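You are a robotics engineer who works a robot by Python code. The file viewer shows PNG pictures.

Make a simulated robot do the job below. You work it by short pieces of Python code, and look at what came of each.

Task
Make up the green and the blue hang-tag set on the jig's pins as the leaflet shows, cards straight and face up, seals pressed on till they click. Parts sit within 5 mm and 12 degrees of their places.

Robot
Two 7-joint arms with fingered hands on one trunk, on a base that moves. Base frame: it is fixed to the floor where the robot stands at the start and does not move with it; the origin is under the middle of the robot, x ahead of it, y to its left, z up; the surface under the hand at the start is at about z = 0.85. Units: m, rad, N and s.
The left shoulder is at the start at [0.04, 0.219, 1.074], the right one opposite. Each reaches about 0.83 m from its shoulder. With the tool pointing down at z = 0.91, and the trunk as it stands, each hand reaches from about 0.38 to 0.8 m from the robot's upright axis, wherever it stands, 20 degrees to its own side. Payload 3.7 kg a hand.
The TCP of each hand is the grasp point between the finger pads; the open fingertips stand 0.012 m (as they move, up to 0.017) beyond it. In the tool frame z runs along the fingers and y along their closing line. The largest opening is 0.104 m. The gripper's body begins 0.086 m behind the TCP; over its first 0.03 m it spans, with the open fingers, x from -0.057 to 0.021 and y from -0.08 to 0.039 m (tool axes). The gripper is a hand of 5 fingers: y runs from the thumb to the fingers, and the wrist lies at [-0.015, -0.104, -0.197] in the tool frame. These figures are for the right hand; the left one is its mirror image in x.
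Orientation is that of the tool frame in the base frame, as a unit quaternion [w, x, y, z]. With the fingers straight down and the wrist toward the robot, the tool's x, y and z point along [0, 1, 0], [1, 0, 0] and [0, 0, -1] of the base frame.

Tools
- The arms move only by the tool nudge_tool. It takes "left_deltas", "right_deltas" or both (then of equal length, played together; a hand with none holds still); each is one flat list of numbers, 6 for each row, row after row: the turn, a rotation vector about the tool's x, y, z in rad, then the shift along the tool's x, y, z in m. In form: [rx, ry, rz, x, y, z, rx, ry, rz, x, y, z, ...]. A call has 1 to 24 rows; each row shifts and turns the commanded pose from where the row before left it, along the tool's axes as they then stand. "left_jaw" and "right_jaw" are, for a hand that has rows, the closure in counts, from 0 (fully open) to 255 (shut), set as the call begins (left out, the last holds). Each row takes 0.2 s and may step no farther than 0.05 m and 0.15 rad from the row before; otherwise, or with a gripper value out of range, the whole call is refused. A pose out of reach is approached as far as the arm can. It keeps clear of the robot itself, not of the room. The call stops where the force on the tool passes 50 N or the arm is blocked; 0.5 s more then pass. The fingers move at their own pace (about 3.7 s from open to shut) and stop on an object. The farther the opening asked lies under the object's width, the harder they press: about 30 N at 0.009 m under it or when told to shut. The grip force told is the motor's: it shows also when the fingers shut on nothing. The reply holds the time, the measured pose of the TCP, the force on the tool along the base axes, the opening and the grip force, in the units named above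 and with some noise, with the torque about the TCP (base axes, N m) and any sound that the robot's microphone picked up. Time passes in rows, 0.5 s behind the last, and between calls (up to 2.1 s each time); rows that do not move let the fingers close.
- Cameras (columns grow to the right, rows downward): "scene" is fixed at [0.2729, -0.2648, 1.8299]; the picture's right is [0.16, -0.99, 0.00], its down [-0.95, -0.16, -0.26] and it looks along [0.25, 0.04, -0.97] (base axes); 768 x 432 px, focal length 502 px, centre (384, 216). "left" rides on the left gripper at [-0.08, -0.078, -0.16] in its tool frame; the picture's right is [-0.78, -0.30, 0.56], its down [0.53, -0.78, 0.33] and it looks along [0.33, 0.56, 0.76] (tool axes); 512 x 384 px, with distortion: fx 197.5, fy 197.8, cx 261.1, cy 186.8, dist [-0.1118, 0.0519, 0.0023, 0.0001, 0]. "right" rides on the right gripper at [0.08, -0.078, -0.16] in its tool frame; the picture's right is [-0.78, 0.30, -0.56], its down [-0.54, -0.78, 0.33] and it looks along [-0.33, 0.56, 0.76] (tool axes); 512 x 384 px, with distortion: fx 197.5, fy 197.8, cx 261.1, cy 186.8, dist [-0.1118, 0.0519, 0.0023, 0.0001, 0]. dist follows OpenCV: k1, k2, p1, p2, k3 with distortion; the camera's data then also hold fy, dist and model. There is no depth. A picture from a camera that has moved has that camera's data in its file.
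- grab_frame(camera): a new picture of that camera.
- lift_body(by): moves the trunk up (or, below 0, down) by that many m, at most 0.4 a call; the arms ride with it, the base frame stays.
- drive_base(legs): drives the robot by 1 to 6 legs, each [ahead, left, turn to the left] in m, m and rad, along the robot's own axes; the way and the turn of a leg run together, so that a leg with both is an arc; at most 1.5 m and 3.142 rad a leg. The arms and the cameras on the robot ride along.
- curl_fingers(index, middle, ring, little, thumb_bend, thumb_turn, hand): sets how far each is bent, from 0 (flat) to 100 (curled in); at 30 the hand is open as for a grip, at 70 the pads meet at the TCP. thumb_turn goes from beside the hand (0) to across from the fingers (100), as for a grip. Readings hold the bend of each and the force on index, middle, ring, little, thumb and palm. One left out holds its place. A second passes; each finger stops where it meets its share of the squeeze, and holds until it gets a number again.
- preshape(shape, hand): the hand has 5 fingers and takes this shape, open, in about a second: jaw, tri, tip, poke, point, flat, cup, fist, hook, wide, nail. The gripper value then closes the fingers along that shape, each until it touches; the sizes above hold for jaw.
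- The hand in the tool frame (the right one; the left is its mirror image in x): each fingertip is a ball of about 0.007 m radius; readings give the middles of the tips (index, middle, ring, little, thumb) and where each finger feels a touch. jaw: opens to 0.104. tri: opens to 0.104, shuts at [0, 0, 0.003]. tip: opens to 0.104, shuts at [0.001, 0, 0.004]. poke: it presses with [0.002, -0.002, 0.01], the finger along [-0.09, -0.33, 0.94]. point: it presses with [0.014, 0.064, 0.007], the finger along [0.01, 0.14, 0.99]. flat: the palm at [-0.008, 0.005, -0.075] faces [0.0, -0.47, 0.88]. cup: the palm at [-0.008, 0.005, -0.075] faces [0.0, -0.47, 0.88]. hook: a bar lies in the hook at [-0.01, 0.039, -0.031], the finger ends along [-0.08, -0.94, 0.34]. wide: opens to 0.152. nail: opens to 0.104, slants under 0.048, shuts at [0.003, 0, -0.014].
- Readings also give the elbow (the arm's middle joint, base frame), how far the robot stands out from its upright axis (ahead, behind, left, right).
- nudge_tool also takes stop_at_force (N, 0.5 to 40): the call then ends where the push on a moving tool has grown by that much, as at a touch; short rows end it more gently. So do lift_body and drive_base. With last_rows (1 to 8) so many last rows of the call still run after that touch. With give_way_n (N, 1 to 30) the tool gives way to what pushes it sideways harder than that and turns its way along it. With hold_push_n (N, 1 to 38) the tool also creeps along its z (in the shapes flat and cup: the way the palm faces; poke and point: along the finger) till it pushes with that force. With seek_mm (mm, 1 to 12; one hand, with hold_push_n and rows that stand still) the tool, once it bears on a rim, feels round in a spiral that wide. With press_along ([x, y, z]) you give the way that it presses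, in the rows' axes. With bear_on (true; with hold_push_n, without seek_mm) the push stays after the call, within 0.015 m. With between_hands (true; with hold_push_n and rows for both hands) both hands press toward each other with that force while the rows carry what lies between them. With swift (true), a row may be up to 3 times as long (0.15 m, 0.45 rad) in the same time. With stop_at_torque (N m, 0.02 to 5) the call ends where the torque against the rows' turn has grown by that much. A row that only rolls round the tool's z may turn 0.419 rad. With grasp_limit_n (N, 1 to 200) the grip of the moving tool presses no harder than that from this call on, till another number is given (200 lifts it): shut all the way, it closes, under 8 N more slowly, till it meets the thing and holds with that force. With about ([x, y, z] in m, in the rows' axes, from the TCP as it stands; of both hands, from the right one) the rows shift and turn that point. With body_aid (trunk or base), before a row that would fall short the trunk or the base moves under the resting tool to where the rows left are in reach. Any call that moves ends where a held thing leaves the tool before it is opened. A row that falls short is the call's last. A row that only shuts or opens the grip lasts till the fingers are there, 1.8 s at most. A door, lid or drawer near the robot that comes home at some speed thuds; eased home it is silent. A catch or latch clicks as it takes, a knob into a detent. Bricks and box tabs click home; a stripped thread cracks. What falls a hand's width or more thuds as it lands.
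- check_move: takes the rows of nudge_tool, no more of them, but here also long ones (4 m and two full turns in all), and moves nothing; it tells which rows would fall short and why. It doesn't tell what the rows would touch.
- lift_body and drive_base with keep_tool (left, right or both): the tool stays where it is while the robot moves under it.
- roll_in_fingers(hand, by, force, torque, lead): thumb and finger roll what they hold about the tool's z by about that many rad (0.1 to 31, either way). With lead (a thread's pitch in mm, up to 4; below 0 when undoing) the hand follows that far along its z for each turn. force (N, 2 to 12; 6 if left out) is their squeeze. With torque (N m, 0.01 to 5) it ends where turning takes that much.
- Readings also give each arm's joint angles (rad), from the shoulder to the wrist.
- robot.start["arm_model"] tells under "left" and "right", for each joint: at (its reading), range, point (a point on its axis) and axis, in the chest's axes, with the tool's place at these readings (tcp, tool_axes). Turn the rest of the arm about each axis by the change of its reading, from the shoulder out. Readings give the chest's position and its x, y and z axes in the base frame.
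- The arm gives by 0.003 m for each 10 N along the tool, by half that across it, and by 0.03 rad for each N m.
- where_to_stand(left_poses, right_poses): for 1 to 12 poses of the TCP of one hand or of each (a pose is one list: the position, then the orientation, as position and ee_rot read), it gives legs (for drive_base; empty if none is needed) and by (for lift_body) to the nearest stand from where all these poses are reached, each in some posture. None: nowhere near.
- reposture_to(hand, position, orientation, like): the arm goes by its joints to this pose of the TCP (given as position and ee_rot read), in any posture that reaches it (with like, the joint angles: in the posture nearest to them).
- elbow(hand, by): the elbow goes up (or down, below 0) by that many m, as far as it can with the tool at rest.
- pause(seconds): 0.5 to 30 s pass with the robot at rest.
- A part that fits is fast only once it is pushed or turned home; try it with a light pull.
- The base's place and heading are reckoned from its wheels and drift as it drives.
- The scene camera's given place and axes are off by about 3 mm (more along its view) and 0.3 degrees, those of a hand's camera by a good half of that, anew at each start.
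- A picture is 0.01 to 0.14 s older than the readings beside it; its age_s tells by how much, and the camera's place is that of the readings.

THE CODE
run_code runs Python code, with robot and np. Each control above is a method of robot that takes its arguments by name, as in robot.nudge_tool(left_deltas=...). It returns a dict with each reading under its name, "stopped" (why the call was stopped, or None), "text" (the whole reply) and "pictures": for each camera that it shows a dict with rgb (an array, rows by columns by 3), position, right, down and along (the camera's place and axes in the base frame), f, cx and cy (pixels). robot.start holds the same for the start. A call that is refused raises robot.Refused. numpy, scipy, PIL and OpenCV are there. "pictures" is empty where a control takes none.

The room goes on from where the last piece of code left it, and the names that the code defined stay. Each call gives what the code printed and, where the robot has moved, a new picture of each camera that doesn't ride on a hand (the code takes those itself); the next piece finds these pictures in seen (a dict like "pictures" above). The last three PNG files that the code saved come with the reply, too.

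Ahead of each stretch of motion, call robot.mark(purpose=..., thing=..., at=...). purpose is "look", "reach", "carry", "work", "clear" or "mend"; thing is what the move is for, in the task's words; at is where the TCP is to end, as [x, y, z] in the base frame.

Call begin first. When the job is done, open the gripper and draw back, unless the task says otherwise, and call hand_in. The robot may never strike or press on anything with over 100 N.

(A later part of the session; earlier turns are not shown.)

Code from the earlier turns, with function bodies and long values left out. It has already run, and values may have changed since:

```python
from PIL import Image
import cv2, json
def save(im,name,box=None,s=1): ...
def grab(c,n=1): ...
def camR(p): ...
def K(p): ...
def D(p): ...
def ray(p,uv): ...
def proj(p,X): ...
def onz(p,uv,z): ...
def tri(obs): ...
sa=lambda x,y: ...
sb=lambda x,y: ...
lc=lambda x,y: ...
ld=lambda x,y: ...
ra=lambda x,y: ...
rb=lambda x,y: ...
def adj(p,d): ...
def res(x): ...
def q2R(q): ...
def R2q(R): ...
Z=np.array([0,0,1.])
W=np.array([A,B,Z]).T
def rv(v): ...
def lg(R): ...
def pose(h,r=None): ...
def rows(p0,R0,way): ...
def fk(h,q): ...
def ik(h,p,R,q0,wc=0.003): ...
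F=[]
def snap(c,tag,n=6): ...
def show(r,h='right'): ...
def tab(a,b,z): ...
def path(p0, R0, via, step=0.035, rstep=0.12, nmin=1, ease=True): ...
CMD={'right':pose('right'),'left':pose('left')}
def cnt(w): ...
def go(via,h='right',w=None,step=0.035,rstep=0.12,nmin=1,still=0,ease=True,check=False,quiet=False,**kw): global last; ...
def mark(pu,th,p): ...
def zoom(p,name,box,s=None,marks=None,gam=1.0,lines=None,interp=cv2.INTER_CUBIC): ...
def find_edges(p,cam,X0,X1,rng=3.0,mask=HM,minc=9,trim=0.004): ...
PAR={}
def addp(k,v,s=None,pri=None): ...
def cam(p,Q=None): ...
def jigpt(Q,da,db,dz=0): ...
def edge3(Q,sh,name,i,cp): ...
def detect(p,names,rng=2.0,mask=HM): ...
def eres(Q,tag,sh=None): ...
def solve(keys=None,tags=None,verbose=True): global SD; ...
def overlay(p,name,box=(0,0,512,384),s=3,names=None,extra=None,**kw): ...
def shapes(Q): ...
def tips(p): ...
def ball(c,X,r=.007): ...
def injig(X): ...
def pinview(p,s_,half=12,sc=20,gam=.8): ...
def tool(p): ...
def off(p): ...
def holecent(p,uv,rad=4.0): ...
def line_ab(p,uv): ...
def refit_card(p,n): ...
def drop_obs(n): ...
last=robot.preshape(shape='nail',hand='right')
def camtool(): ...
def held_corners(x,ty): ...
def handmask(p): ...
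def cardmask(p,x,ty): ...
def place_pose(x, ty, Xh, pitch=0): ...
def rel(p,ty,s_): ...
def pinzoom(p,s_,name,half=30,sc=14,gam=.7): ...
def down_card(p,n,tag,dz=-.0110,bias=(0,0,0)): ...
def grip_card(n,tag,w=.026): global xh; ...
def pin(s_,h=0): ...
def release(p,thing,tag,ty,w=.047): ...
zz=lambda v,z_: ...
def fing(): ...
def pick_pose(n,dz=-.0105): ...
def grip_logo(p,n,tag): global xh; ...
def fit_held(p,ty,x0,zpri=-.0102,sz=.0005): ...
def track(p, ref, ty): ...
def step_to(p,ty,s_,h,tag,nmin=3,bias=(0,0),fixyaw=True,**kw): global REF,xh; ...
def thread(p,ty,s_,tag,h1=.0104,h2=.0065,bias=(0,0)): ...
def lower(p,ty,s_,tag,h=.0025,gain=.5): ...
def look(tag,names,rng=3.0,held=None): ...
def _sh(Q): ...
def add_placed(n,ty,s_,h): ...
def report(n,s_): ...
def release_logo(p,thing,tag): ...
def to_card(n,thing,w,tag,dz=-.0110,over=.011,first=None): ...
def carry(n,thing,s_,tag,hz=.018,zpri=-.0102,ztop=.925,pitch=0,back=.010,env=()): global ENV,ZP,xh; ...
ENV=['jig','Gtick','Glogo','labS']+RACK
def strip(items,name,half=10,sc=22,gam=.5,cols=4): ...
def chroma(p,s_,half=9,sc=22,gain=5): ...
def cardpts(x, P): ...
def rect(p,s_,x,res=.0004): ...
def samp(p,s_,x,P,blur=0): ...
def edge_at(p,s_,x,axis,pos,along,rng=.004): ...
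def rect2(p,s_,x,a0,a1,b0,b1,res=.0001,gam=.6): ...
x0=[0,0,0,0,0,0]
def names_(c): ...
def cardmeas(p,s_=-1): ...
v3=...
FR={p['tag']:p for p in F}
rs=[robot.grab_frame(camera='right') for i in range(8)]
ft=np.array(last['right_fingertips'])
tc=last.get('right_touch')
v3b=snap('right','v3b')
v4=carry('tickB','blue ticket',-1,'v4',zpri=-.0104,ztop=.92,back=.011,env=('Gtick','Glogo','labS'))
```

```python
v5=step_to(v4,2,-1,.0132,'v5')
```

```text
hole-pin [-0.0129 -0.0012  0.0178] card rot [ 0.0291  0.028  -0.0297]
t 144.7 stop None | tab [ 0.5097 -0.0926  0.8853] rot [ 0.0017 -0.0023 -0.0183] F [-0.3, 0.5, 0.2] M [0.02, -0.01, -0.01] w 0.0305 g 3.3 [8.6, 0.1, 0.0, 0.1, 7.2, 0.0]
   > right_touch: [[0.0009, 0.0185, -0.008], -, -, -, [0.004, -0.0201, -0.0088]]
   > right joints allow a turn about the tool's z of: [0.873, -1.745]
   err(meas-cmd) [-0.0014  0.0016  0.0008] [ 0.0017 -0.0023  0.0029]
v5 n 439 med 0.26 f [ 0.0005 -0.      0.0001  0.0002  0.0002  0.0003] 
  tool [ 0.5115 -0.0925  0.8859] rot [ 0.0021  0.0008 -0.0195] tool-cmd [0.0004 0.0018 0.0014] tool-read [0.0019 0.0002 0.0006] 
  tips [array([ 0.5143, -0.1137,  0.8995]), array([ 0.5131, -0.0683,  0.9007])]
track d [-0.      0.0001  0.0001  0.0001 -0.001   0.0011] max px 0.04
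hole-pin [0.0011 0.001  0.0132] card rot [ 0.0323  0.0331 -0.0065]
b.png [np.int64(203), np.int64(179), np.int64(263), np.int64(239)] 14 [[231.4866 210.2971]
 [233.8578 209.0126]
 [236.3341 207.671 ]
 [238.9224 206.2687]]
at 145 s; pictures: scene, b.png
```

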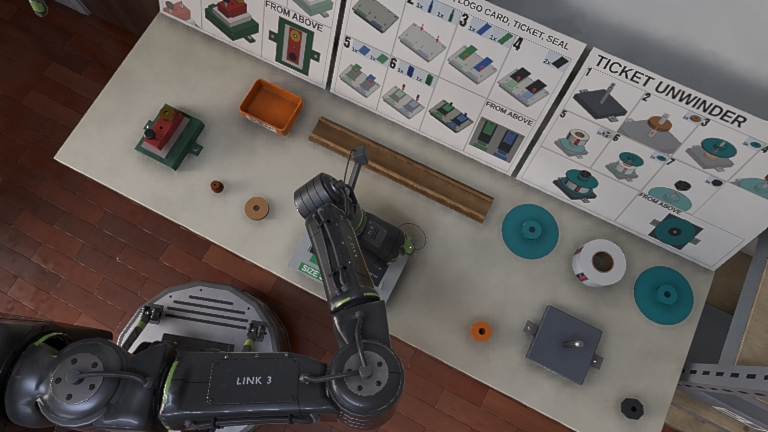

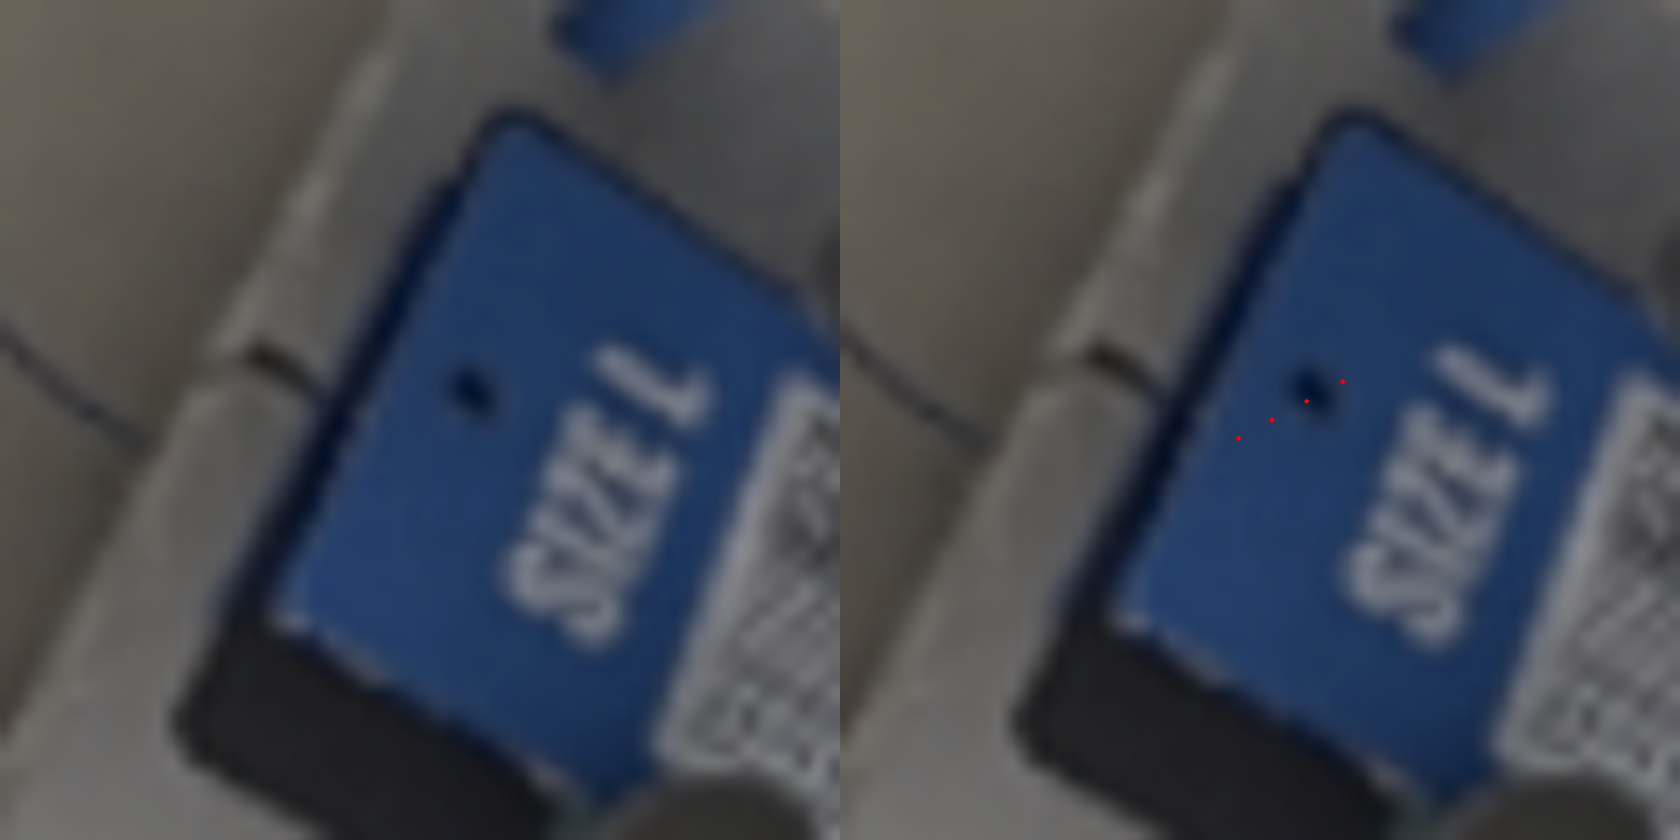

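```python
v6=thread(v5,2,-1,'v6',h1=.0118,h2=.0075,bias=(-.0001,.0002))
```

```text
hole-pin [0.0011 0.001  0.0132] card rot [ 0.0323  0.0331 -0.0065]
t 145.8 stop None | tab [ 0.5069 -0.0949  0.8798] rot [-0.0003 -0.002  -0.0183] F [0.0, 0.0, 0.5] M [-0.02, -0.02, -0.05] w 0.031 g 3.6 [10.0, 0.1, 0.0, 0.0, 8.4, 0.0]
   > right_touch: [[0.0004, 0.019, -0.0081], -, -, -, [0.0048, -0.0199, -0.009]]
   > right joints allow a turn about the tool's z of: [0.873, -1.745]
   err(meas-cmd) [-0.003   0.0002  0.001 ] [-0.0003 -0.002   0.0029]
v6 n 423 med 0.25 f [-0.0008  0.0002 -0.0005  0.0001 -0.0009  0.0008] 
  tool [ 0.5093 -0.0944  0.8799] rot [ 0.0012  0.0017 -0.0182] tool-cmd [-0.0006  0.0007  0.0011] tool-read [0.0023 0.0004 0.0001] 
  tips [array([ 0.512 , -0.1157,  0.8936]), array([ 0.5109, -0.0702,  0.8947])]
track d [ 0.0002  0.0001  0.0002  0.0088 -0.0037  0.0237] max px 0.96
hole-pin [-0.001  -0.0016  0.007 ] card rot [ 0.0401  0.035  -0.0304]
b.png [np.int64(203), np.int64(177), np.int64(263), np.int64(237)] 14 [[231.4621 209.2941]
 [233.9176 207.9336]
 [236.486  206.5104]
 [239.1748 205.0204]]
at 146 s; pictures: scene, b.png, a.png
```

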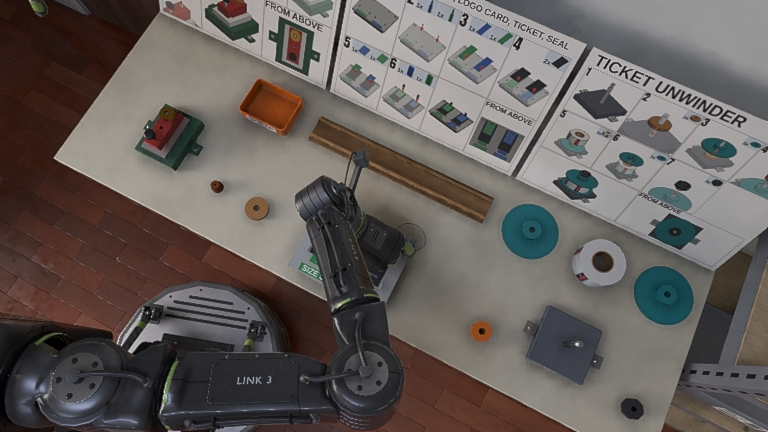

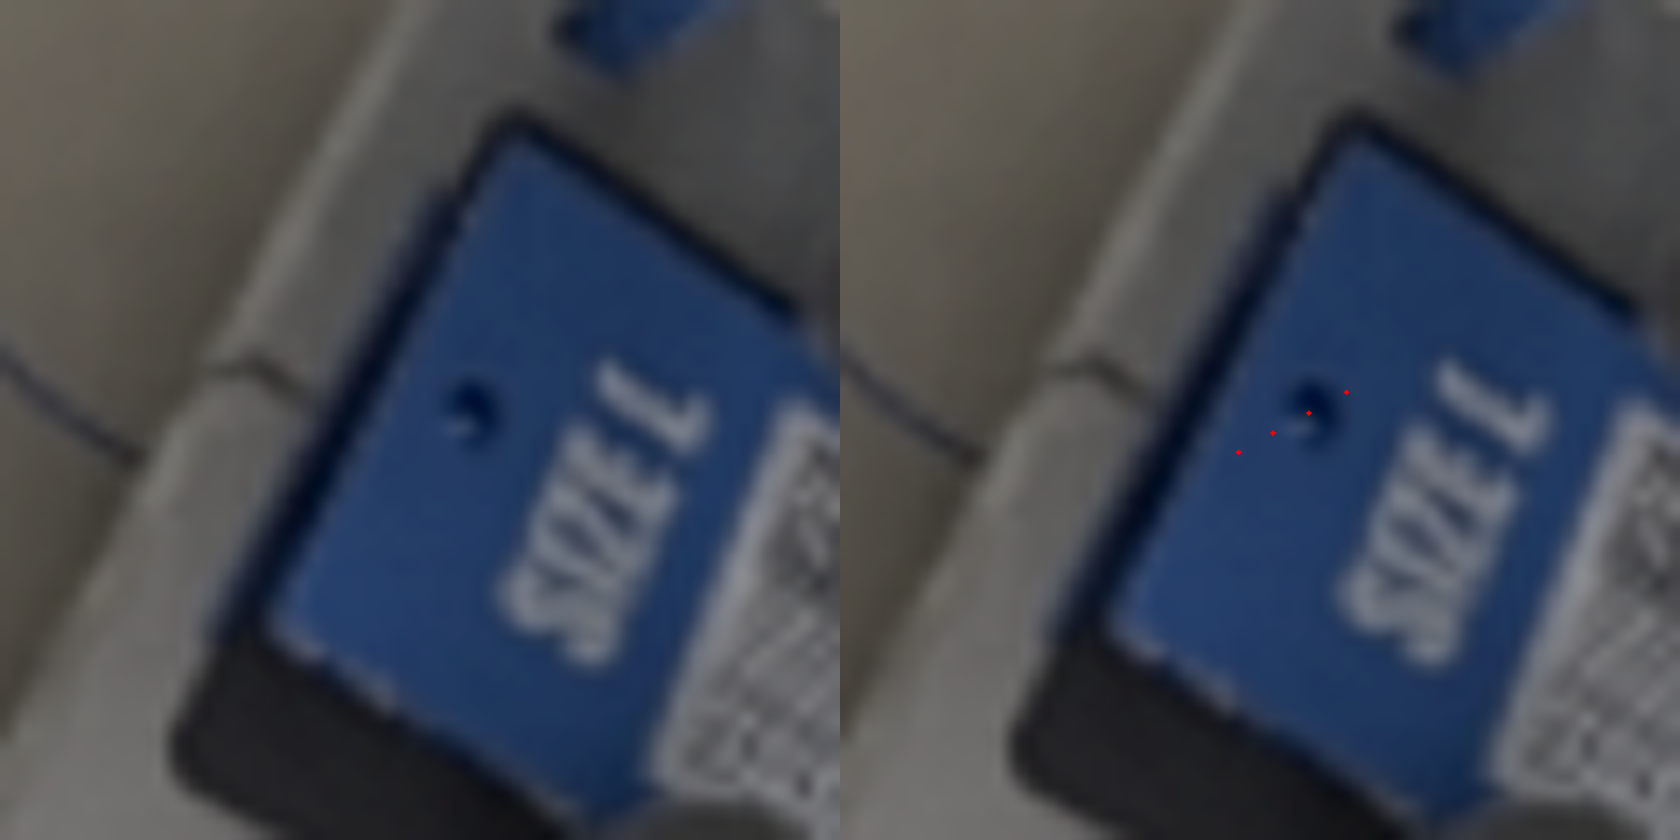

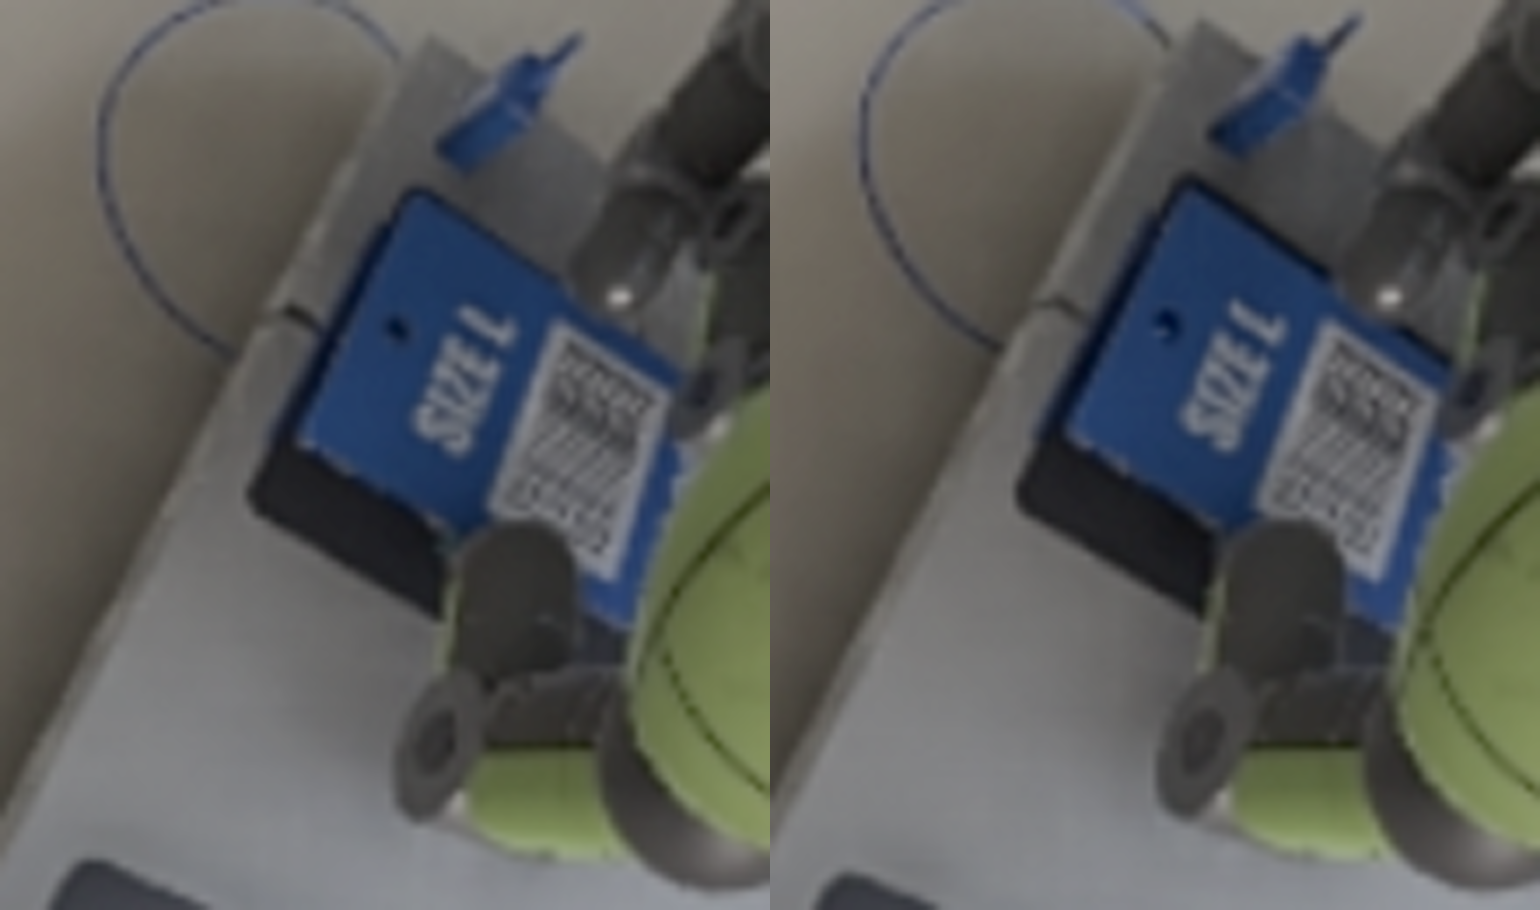

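```python
v7,d=lower(v6,2,-1,'v7',h=.0064,gain=.55)
Image.fromarray(np.hstack([zoom(x,None,(205,170,285,270),8,gam=.7) for x in (v5,v6,v7)])).save('a.png')
```

```text
hole-pin [-0.001  -0.0016  0.007 ] card rot [ 0.0401  0.035  -0.0304]
t 146.3 stop None | tab [ 0.5102 -0.0933  0.8793] rot [-0.0003 -0.002  -0.0183] F [0.1, 0.9, 0.4] M [-0.03, 0.02, -0.01] w 0.031 g 3.0 [10.1, 0.1, 0.0, 0.0, 8.5, 0.0]
   > right_touch: [[0.0006, 0.0181, -0.009], -, -, -, [0.0048, -0.0201, -0.0093]]
   > right joints allow a turn about the tool's z of: [0.873, -1.745]
   err(meas-cmd) [-0.0002  0.0009  0.0011] [-0.0003 -0.002   0.0029]
v7 n 435 med 0.25 f [ 0.     -0.0004 -0.0003  0.0007 -0.0005  0.0003] 
  tool [ 0.5106 -0.0925  0.8793] rot [ 0.0022  0.0011 -0.0183] tool-cmd [0.0002 0.0017 0.0011] tool-read [0.0004 0.0008 0.    ] 
  tips [array([ 0.5134, -0.1138,  0.893 ]), array([ 0.5123, -0.0683,  0.8942])]
track d [ 0.0002  0.0002  0.0003  0.0107 -0.005   0.0243] max px 0.98
hole-pin [0.0003 0.0002 0.0063] card rot [ 0.043   0.0369 -0.031 ]
b.png [np.int64(206), np.int64(176), np.int64(266), np.int64(236)] 14 [[233.7549 208.198 ]
 [236.2492 206.8263]
 [238.8573 205.392 ]
 [241.5868 203.8907]]
at 146 s; pictures: scene, b.png, a.png
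```

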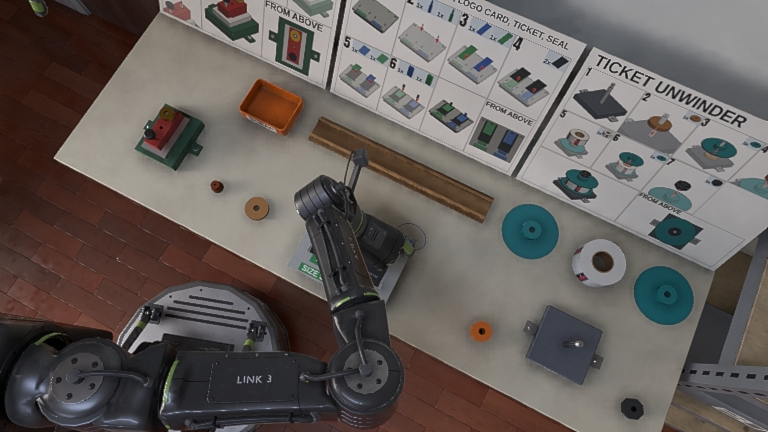

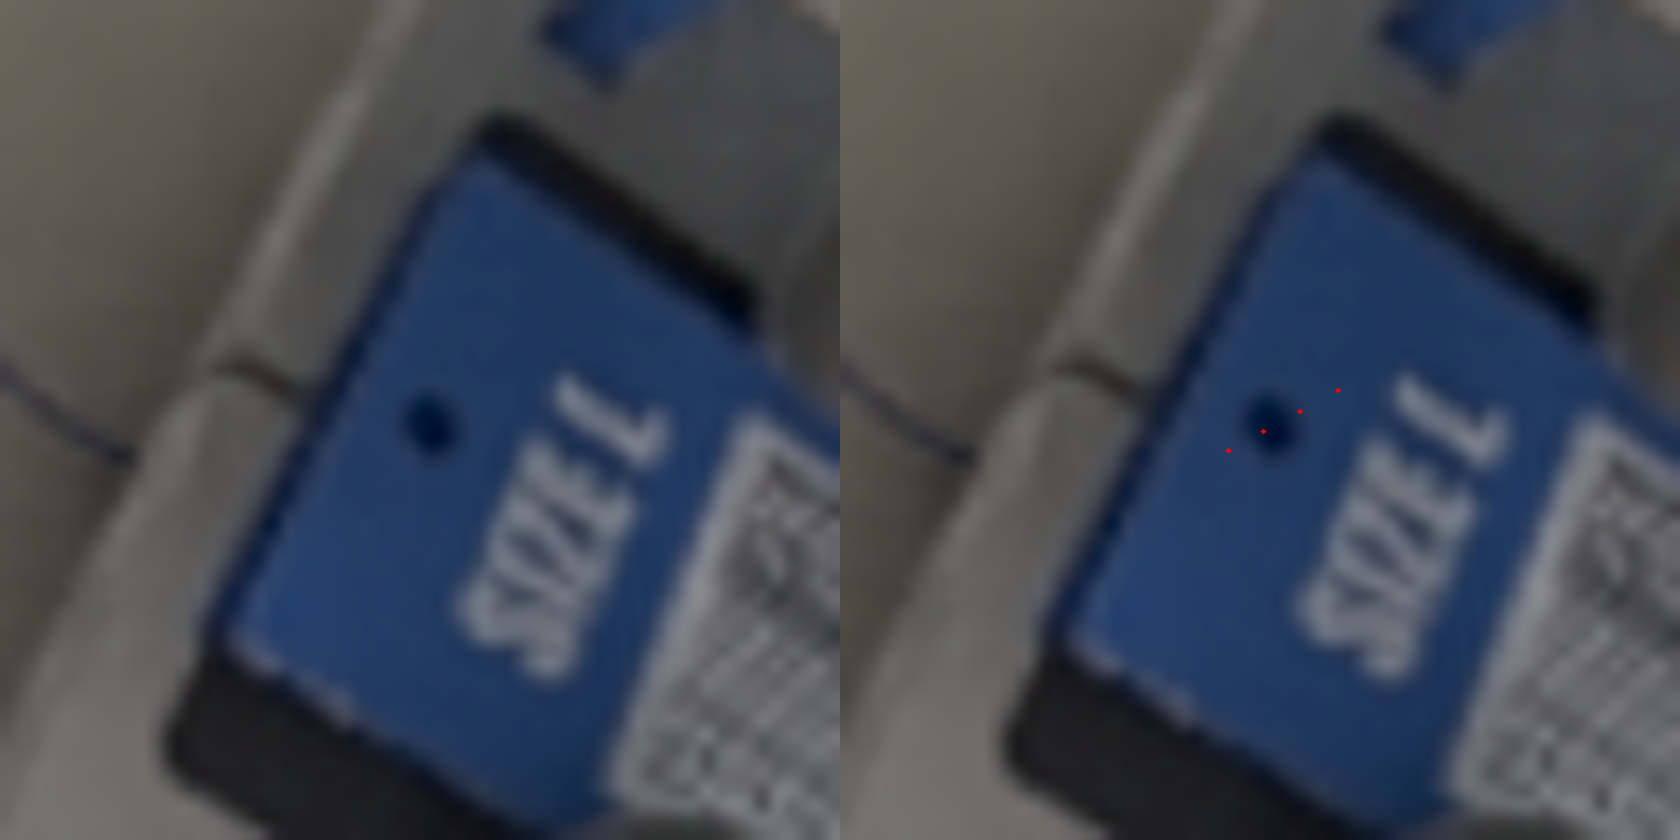

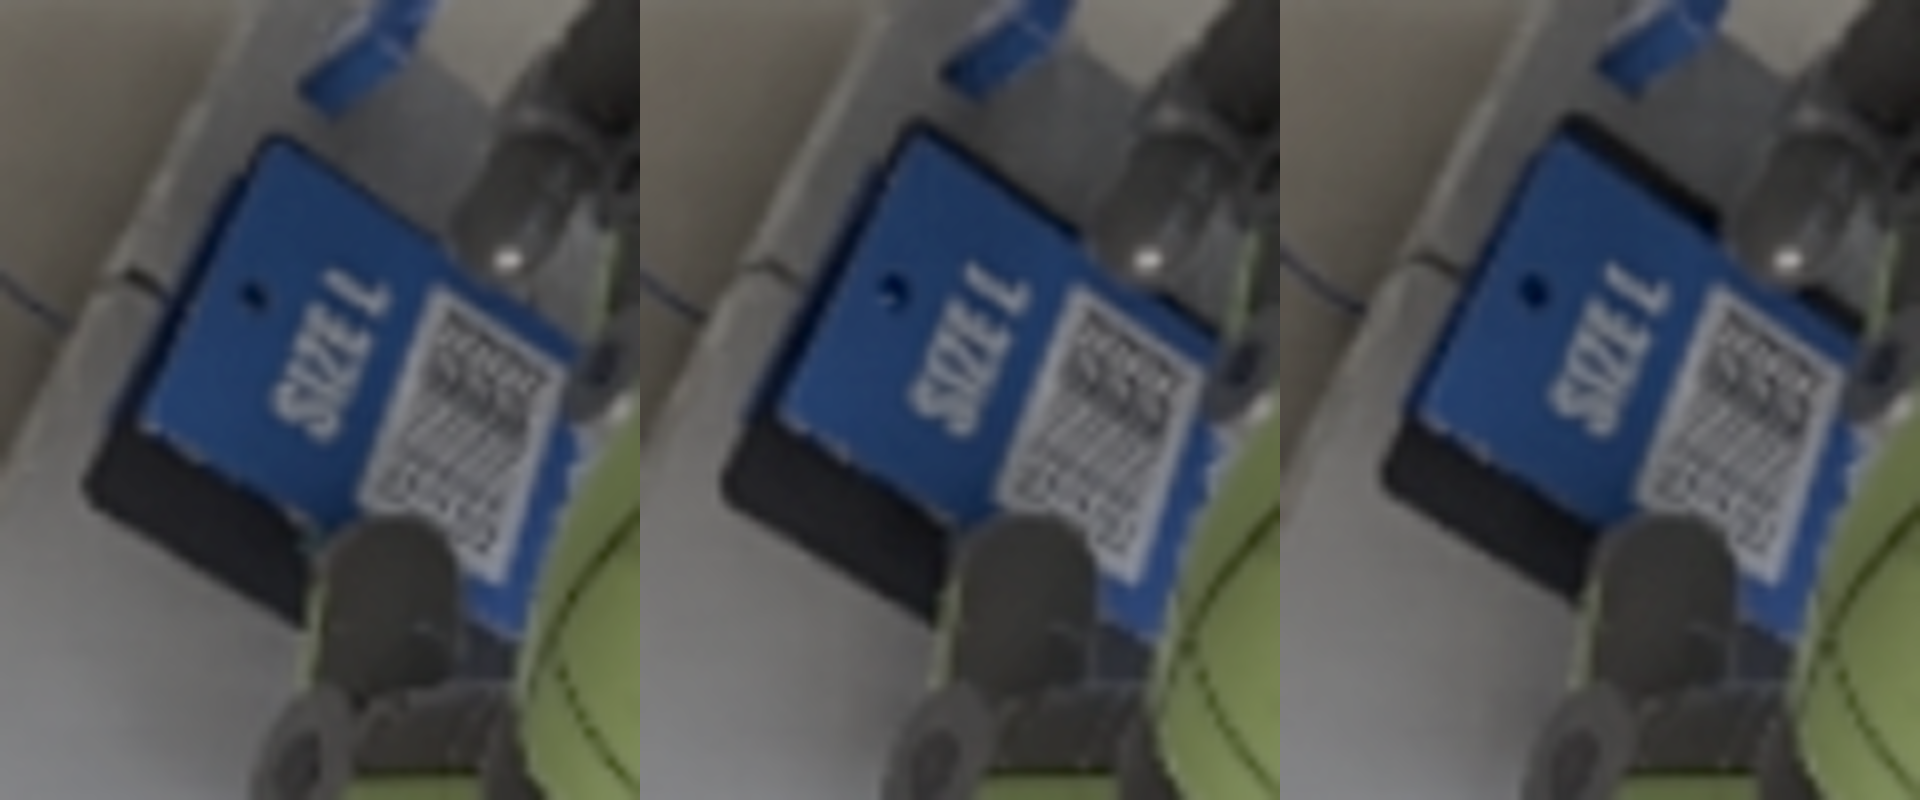

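```python
v8,d=lower(v7,2,-1,'v8',h=.0042,gain=0)
Image.fromarray(np.hstack([rect2(x,-1,x0,.016,-.012,.014,-.014,res=.00005,gam=.5) for x in (v6,v7,v8)])).save('a.png')
```

```text
hole-pin [0.0003 0.0002 0.0063] card rot [ 0.043   0.0369 -0.031 ]
t 147.2 stop None | tab [ 0.5105 -0.0931  0.8777] rot [-0.0003 -0.002  -0.0183] F [-0.6, -0.1, -0.3] M [0.0, 0.01, -0.02] w 0.031 g 3.4 [10.1, 0.0, 0.0, 0.0, 8.4, 0.0]
   > right_touch: [[0.0007, 0.0182, -0.0084], -, -, -, [0.005, -0.0199, -0.0094]]
   > right joints allow a turn about the tool's z of: [0.873, -1.745]
   err(meas-cmd) [0.0001 0.0011 0.0016] [-0.0003 -0.002   0.0029]
v8 n 424 med 0.26 f [ 0.      0.0001 -0.0001  0.0009 -0.0009  0.0002] 
  tool [ 0.5112 -0.0926  0.8775] rot [ 0.0013  0.0012 -0.0178] tool-cmd [0.0008 0.0016 0.0014] tool-read [ 0.0007  0.0005 -0.0002] 
  tips [array([ 0.514 , -0.1139,  0.8911]), array([ 0.5129, -0.0684,  0.8923])]
track d [ 0.0002  0.0002  0.0003  0.0115 -0.0054  0.0251] max px 1.0
hole-pin [0.0009 0.0002 0.0044] card rot [ 0.0429  0.0371 -0.0323]
b.png [np.int64(207), np.int64(176), np.int64(267), np.int64(236)] 14 [[235.1747 208.0706]
 [237.721  206.6806]
 [240.384  205.2268]
 [243.1717 203.7048]]
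at 147 s; pictures: scene, b.png, a.png
```

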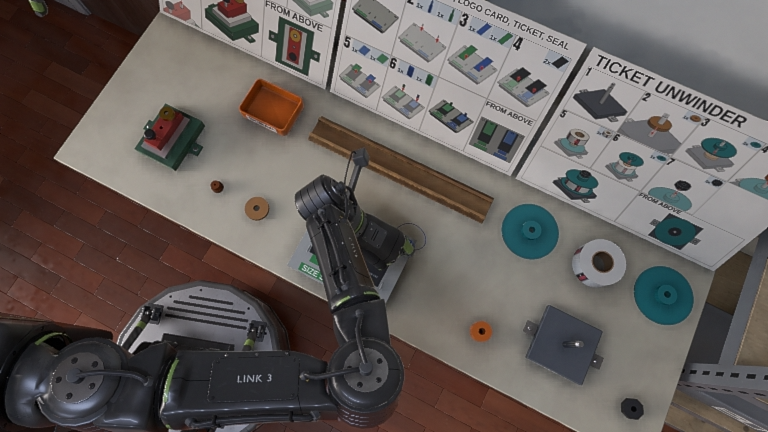

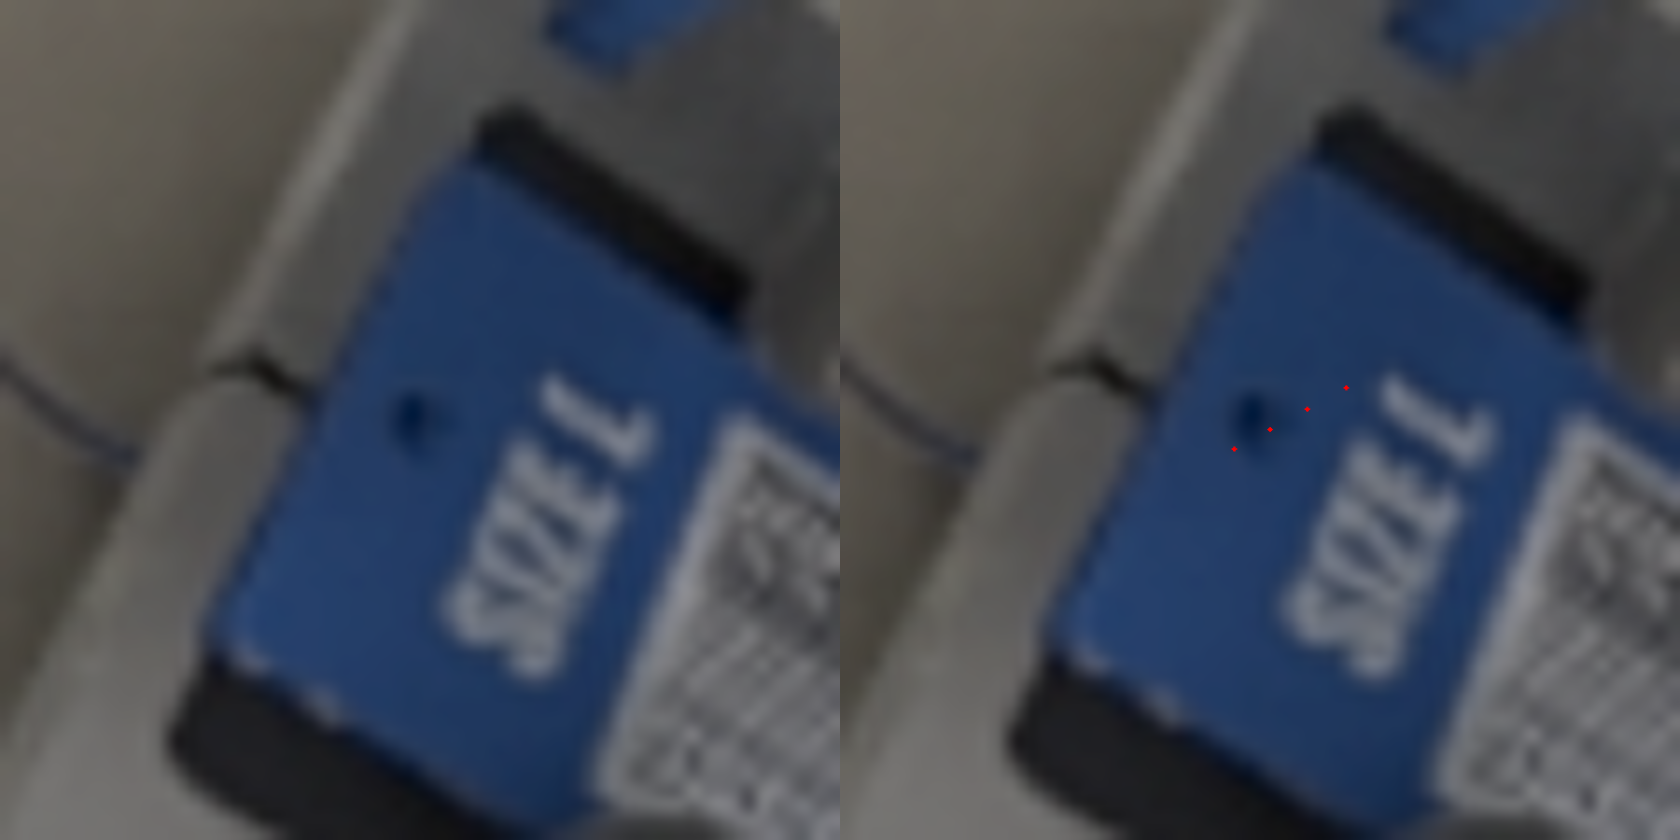

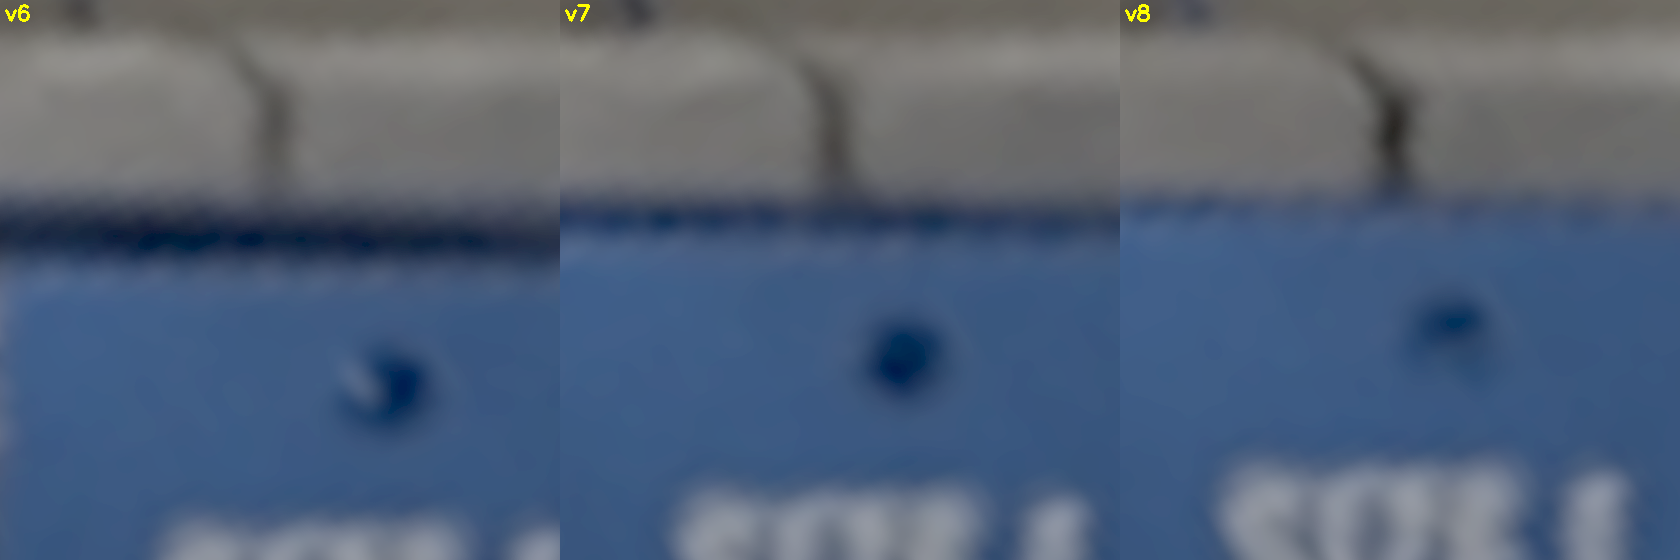

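```python
v9,d=lower(v8,2,-1,'v9',h=.0036,gain=.35)
if np.hypot(*d[:2])<.0008:
    v10=release(v9,'blue ticket','v10',2,w=.044); pinzoom(v10,-1,'b.png')
```

```text
hole-pin [0.0009 0.0002 0.0044] card rot [ 0.0429  0.0371 -0.0323]
t 147.7 stop None | tab [ 0.5092 -0.0948  0.8762] rot [-0.0003 -0.002  -0.0183] F [0.4, -0.4, 0.1] M [0.0, 0.01, 0.0] w 0.031 g 3.3 [10.1, 0.0, 0.1, 0.0, 8.6, 0.0]
   > right_touch: [[0.0002, 0.0178, -0.0083], -, -, -, [0.005, -0.0203, -0.0087]]
   > right joints allow a turn about the tool's z of: [0.873, -1.745]
   err(meas-cmd) [-0.0009 -0.0005  0.0009] [-0.0003 -0.002   0.0029]
v9 n 423 med 0.26 f [-0.0002 -0.0003 -0.0002  0.0007 -0.0006  0.0003] 
  tool [ 0.5111 -0.0929  0.8768] rot [ 0.0022  0.0019 -0.0181] tool-cmd [0.001  0.0014 0.0016] tool-read [0.0019 0.0019 0.0006] 
  tips [array([ 0.5138, -0.1141,  0.8905]), array([ 0.5127, -0.0687,  0.8917])]
track d [ 0.0001  0.0002  0.0004  0.0121 -0.0047  0.0253] max px 1.02
hole-pin [ 0.0008 -0.0002  0.0038] card rot [ 0.0444  0.0358 -0.0321]
b.png [np.int64(207), np.int64(176), np.int64(267), np.int64(236)] 14 [[235.243  208.0871]
 [237.7956 206.695 ]
 [240.4658 205.2385]
 [243.2615 203.7135]]
t 149.0 stop None | tab [ 0.5092 -0.0948  0.8762] rot [-0.0003 -0.002  -0.0183] F [-0.6, 0.1, 0.7] M [-0.02, 0.01, 0.01] w 0.0447 g 0.1 [0.1, 0.0, 0.1, 0.1, 0.0, 0.1]
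   > right_mean force: [0.31, 0.16, -0.05]
   > right joints allow a turn about the tool's z of: [0.873, -1.745]
   err(meas-cmd) [-0.0009 -0.0005  0.0009] [-0.0003 -0.002   0.0029]
[0.0009, 0.0299, -0.0137] [0.0009, -0.0298, -0.0155]
v10 n 423 med 0.26 f [-0.0002 -0.0003 -0.0002  0.0008 -0.0006  0.0004] 
  tool [ 0.511  -0.0929  0.8769] rot [ 0.0021  0.0019 -0.018 ] tool-cmd [0.0009 0.0013 0.0016] tool-read [0.0019 0.0018 0.0007] 
  tips [array([ 0.5125, -0.1228,  0.8905]), array([ 0.5114, -0.0632,  0.8924])]
b.png [np.int64(207), np.int64(176), np.int64(267), np.int64(236)] 14 [[235.1634 208.1493]
 [237.7148 206.7578]
 [240.3838 205.302 ]
 [243.1783 203.7776]]
at 149 s; pictures: scene, a.png, b.png
```

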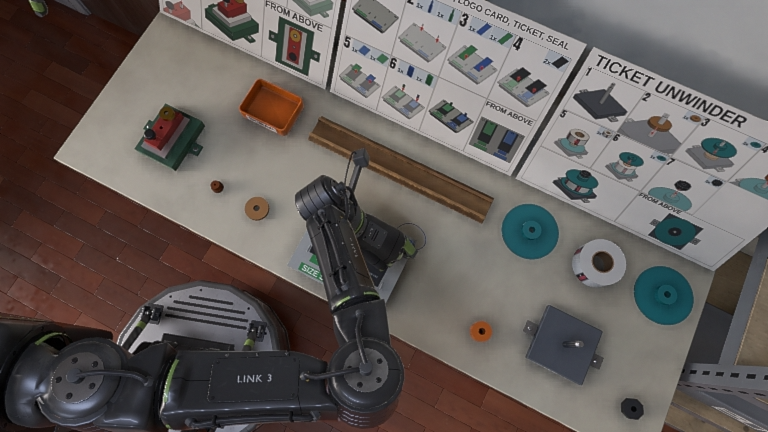

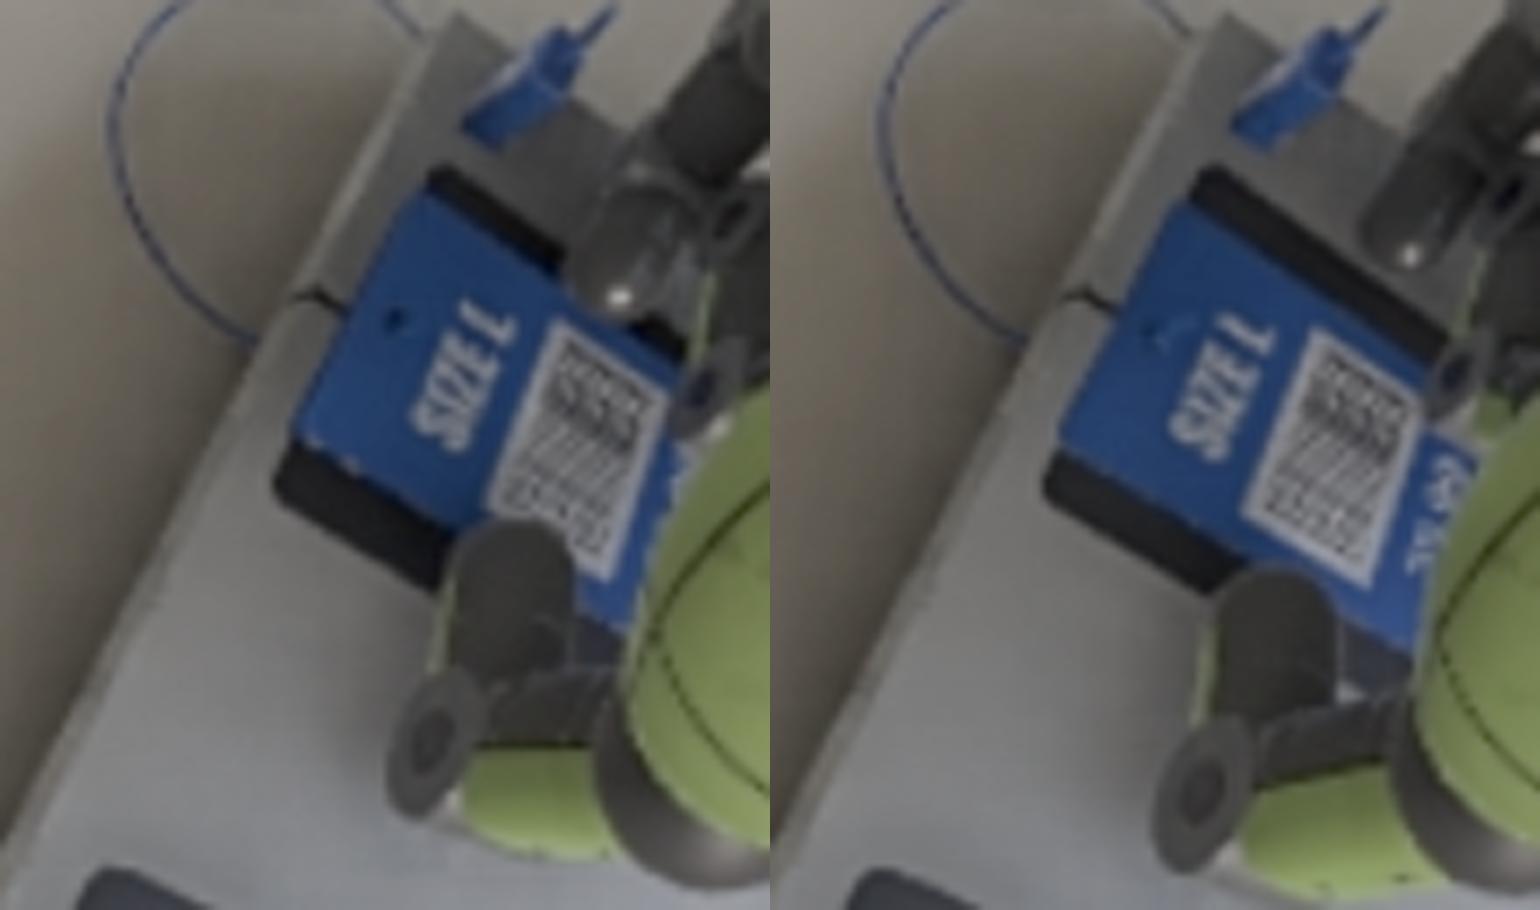

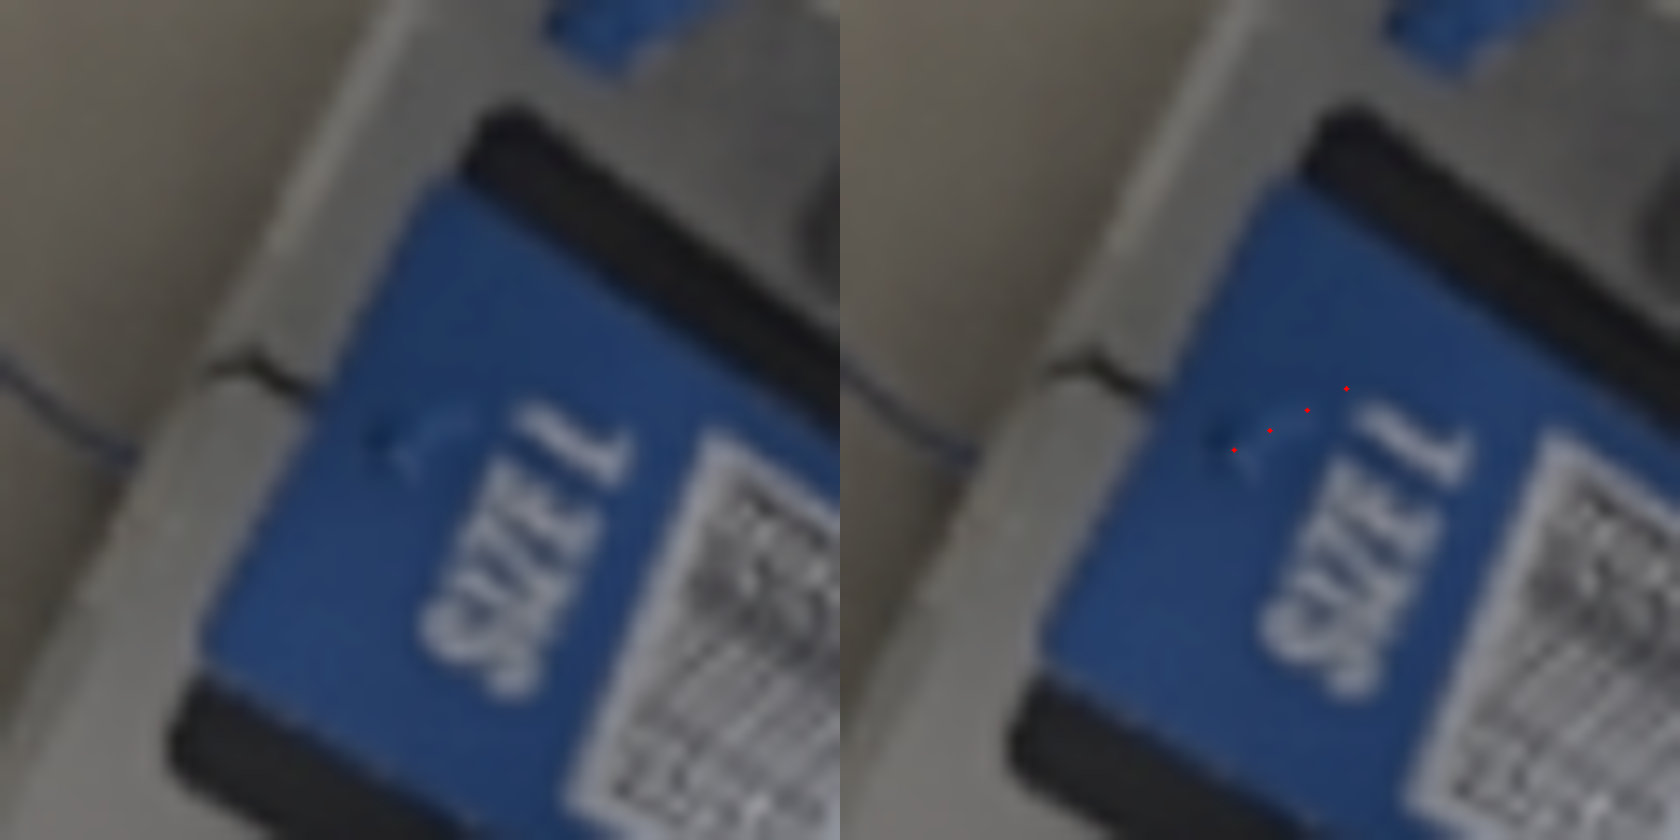

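```python
add_placed('Btick',2,-1,.0016)
for r_ in (2.5,1.5):
    detect(v10,ENV+['Btick'],r_,handmask(v10)); solve(['Btick'],['v10'],verbose=False)
report('Btick',-1)
FR={p['tag']:p for p in F}
SEAL={1:np.array([.0659,.087,0.]),-1:np.array([.0659,-.087,0.])}; SD_=np.array([.006,.011,.021])
def sealbox(c,R,d):
    # c bottom centre, R columns (thin, wide, up)
    V=np.array([[i*d[0]/2,j*d[1]/2,k*d[2]] for k in (0,1) for i,j in ((1,1),(1,-1),(-1,-1),(-1,1))]); return c+V@R.T
EDG=[(0,1),(1,2),(2,3),(3,0),(4,5),(5,6),(6,7),(7,4),(0,4),(1,5),(2,6),(3,7)]
def sealview(p,V,half=24,sc=10,gam=.65,draw=True):
    c_=cam(p); u=proj(c_,V); m=np.round(u.mean(0)).astype(int); m=np.clip(m,half,[p['rgb'].shape[1]-half,p['rgb'].shape[0]-half]); bx=[m[0]-half,m[1]-half,m[0]+half,m[1]+half]
    im=zoom(p,None,bx,sc,lines=[u[list(e)] for e in EDG] if draw else None,gam=gam); cv2.putText(im,p['tag']+str(bx[:2]).replace('np.int64',''),(5,20),0,.6,(255,0,0),2); return im
def nestV(s_): return sealbox(jigpt(PAR,*SEAL[s_][:2],0),W@rv((PAR['jig'][2]+SEAL[s_][2])*Z),SD_)
def grid(ims,name,cols=4):
    ims=list(ims)
    while len(ims)%cols: ims.append(ims[0]*0)
    Image.fromarray(np.vstack([np.hstack(ims[i:i+cols]) for i in range(0,len(ims),cols)])).save(name)
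vis=lambda p,X:(lambda u:(10<u[0]<502 and 10<u[1]<374 and handmask(p)[int(u[1]),int(u[0])]==0))(proj(cam(p),X)[0])
for s_ in (1,-1):
    print(s_,[(t_,np.round(W.T@(cam(p)['position']-nestV(s_).mean(0)),2).tolist()) for t_,p in FR.items() if p['cam']=='right' and 'f_'+t_ in PAR and 'last' in p and t_ not in('R',) and vis(p,nestV(s_).mean(0))])
grid([sealview(FR[t_],nestV(1),draw=dr) for dr in (0,1) for t_ in ('r4','g1','t8','v1')]+[sealview(FR[t_],nestV(1),draw=dr) for dr in (0,1) for t_ in ('l14','n51','t0','v3')],'a.png')
grid([sealview(FR[t_],nestV(-1),draw=dr) for dr in (0,1) for t_ in ('b4','m8','u11','v10')],'b.png')
```

```text
Btick hole-pin mm [0.8913 0.7757] yaw deg -0.13
1 [('r1', [-0.17, 0.09, 0.42]), ('r2', [0.03, 0.04, 0.23]), ('g1', [0.01, 0.04, 0.16]), ('g2', [0.02, 0.04, 0.15]), ('g3', [0.02, 0.04, 0.15]), ('g4', [0.02, 0.04, 0.14]), ('g5', [0.02, 0.04, 0.14]), ('l10', [0.02, 0.04, 0.16]), ('l11', [0.03, 0.04, 0.15]), ('l12', [0.03, 0.04, 0.14]), ('l13', [0.03, 0.04, 0.14]), ('l14', [0.03, 0.04, 0.15]), ('t4', [0.04, 0.04, 0.16]), ('t5', [0.05, 0.03, 0.15]), ('t6', [0.05, 0.04, 0.15]), ('t7', [0.05, 0.04, 0.14]), ('t8', [0.05, 0.04, 0.14]), ('v1', [0.21, 0.02, 0.13])]
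-1 [('r4', [0.21, -0.01, 0.15]), ('r5', [0.22, -0.01, 0.14]), ('r6', [0.22, -0.01, 0.14]), ('r7', [0.21, -0.01, 0.16]), ('r8', [0.21, -0.01, 0.15]), ('r11', [0.21, -0.02, 0.16]), ('n64', [0.21, -0.02, 0.16]), ('n54', [0.21, -0.02, 0.16]), ('n46', [0.21, -0.02, 0.16]), ('g1', [0.01, 0.21, 0.16]), ('g2', [0.02, 0.21, 0.15]), ('g3', [0.02, 0.21, 0.15]), ('g4', [0.02, 0.21, 0.14]), ('g5', [0.02, 0.21, 0.14]), ('b1', [0.22, 0.33, 0.14]), ('b2', [0.21, 0.33, 0.12]), ('b3', [0.21, 0.33, 0.12]), ('b4', [0.01, 0.11, 0.16]), ('b5', [0.02, 0.11, 0.15]), ('b6', [0.02, 0.11, 0.15]), ('b7', [0.02, 0.11, 0.14]), ('b8', [0.02, 0.11, 0.14]), ('n51', [0.1, 0.09, 0.2]), ('l10', [0.02, 0.22, 0.16]), ('l11', [0.03, 0.21, 0.15]), ('l12', [0.03, 0.21, 0.14]), ('l13', [0.03, 0.21, 0.14]), ('l14', [0.03, 0.21, 0.15]), ('m1', [0.22, 0.26, 0.14]), ('m2', [0.22, 0.26, 0.12]), ('m3', [0.21, 0.26, 0.12]), ('m4', [0.21, 0.26, 0.13]), ('m5', [0.02, 0.12, 0.16]), ('m6', [0.03, 0.12, 0.15]), ('m7', [0.03, 0.12, 0.14]), ('m8', [0.03, 0.12, 0.15]), ('t0', [0.05, 0.12, 0.19]), ('t4', [0.04, 0.21, 0.16]), ('t5', [0.05, 0.21, 0.15]), ('t6', [0.05, 0.21, 0.15]), ('t7', [0.05, 0.21, 0.14]), ('t8', [0.05, 0.21, 0.14]), ('u1', [0.05, 0.12, 0.15]), ('u2', [0.05, 0.11, 0.15]), ('u3', [0.05, 0.11, 0.14]), ('u4', [0.05, 0.11, 0.14]), ('u5', [0.05, 0.11, 0.14]), ('u6', [0.05, 0.11, 0.14]), ('u7', [0.05, 0.11, 0.16]), ('u8', [0.06, 0.12, 0.15]), ('u9', [0.06, 0.11, 0.15]), ('u10', [0.06, 0.12, 0.15]), ('u11', [0.06, 0.12, 0.14]), ('u12', [0.06, 0.12, 0.16]), ('v4', [0.04, 0.11, 0.16]), ('v5', [0.05, 0.12, 0.15]), ('v6', [0.05, 0.12, 0.15]), ('v7', [0.05, 0.12, 0.15]), ('v8', [0.05, 0.12, 0.15]), ('v9', [0.05, 0.12, 0.15]), ('v10', [0.05, 0.12, 0.15])]
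at 149 s; pictures: a.png, b.png
```

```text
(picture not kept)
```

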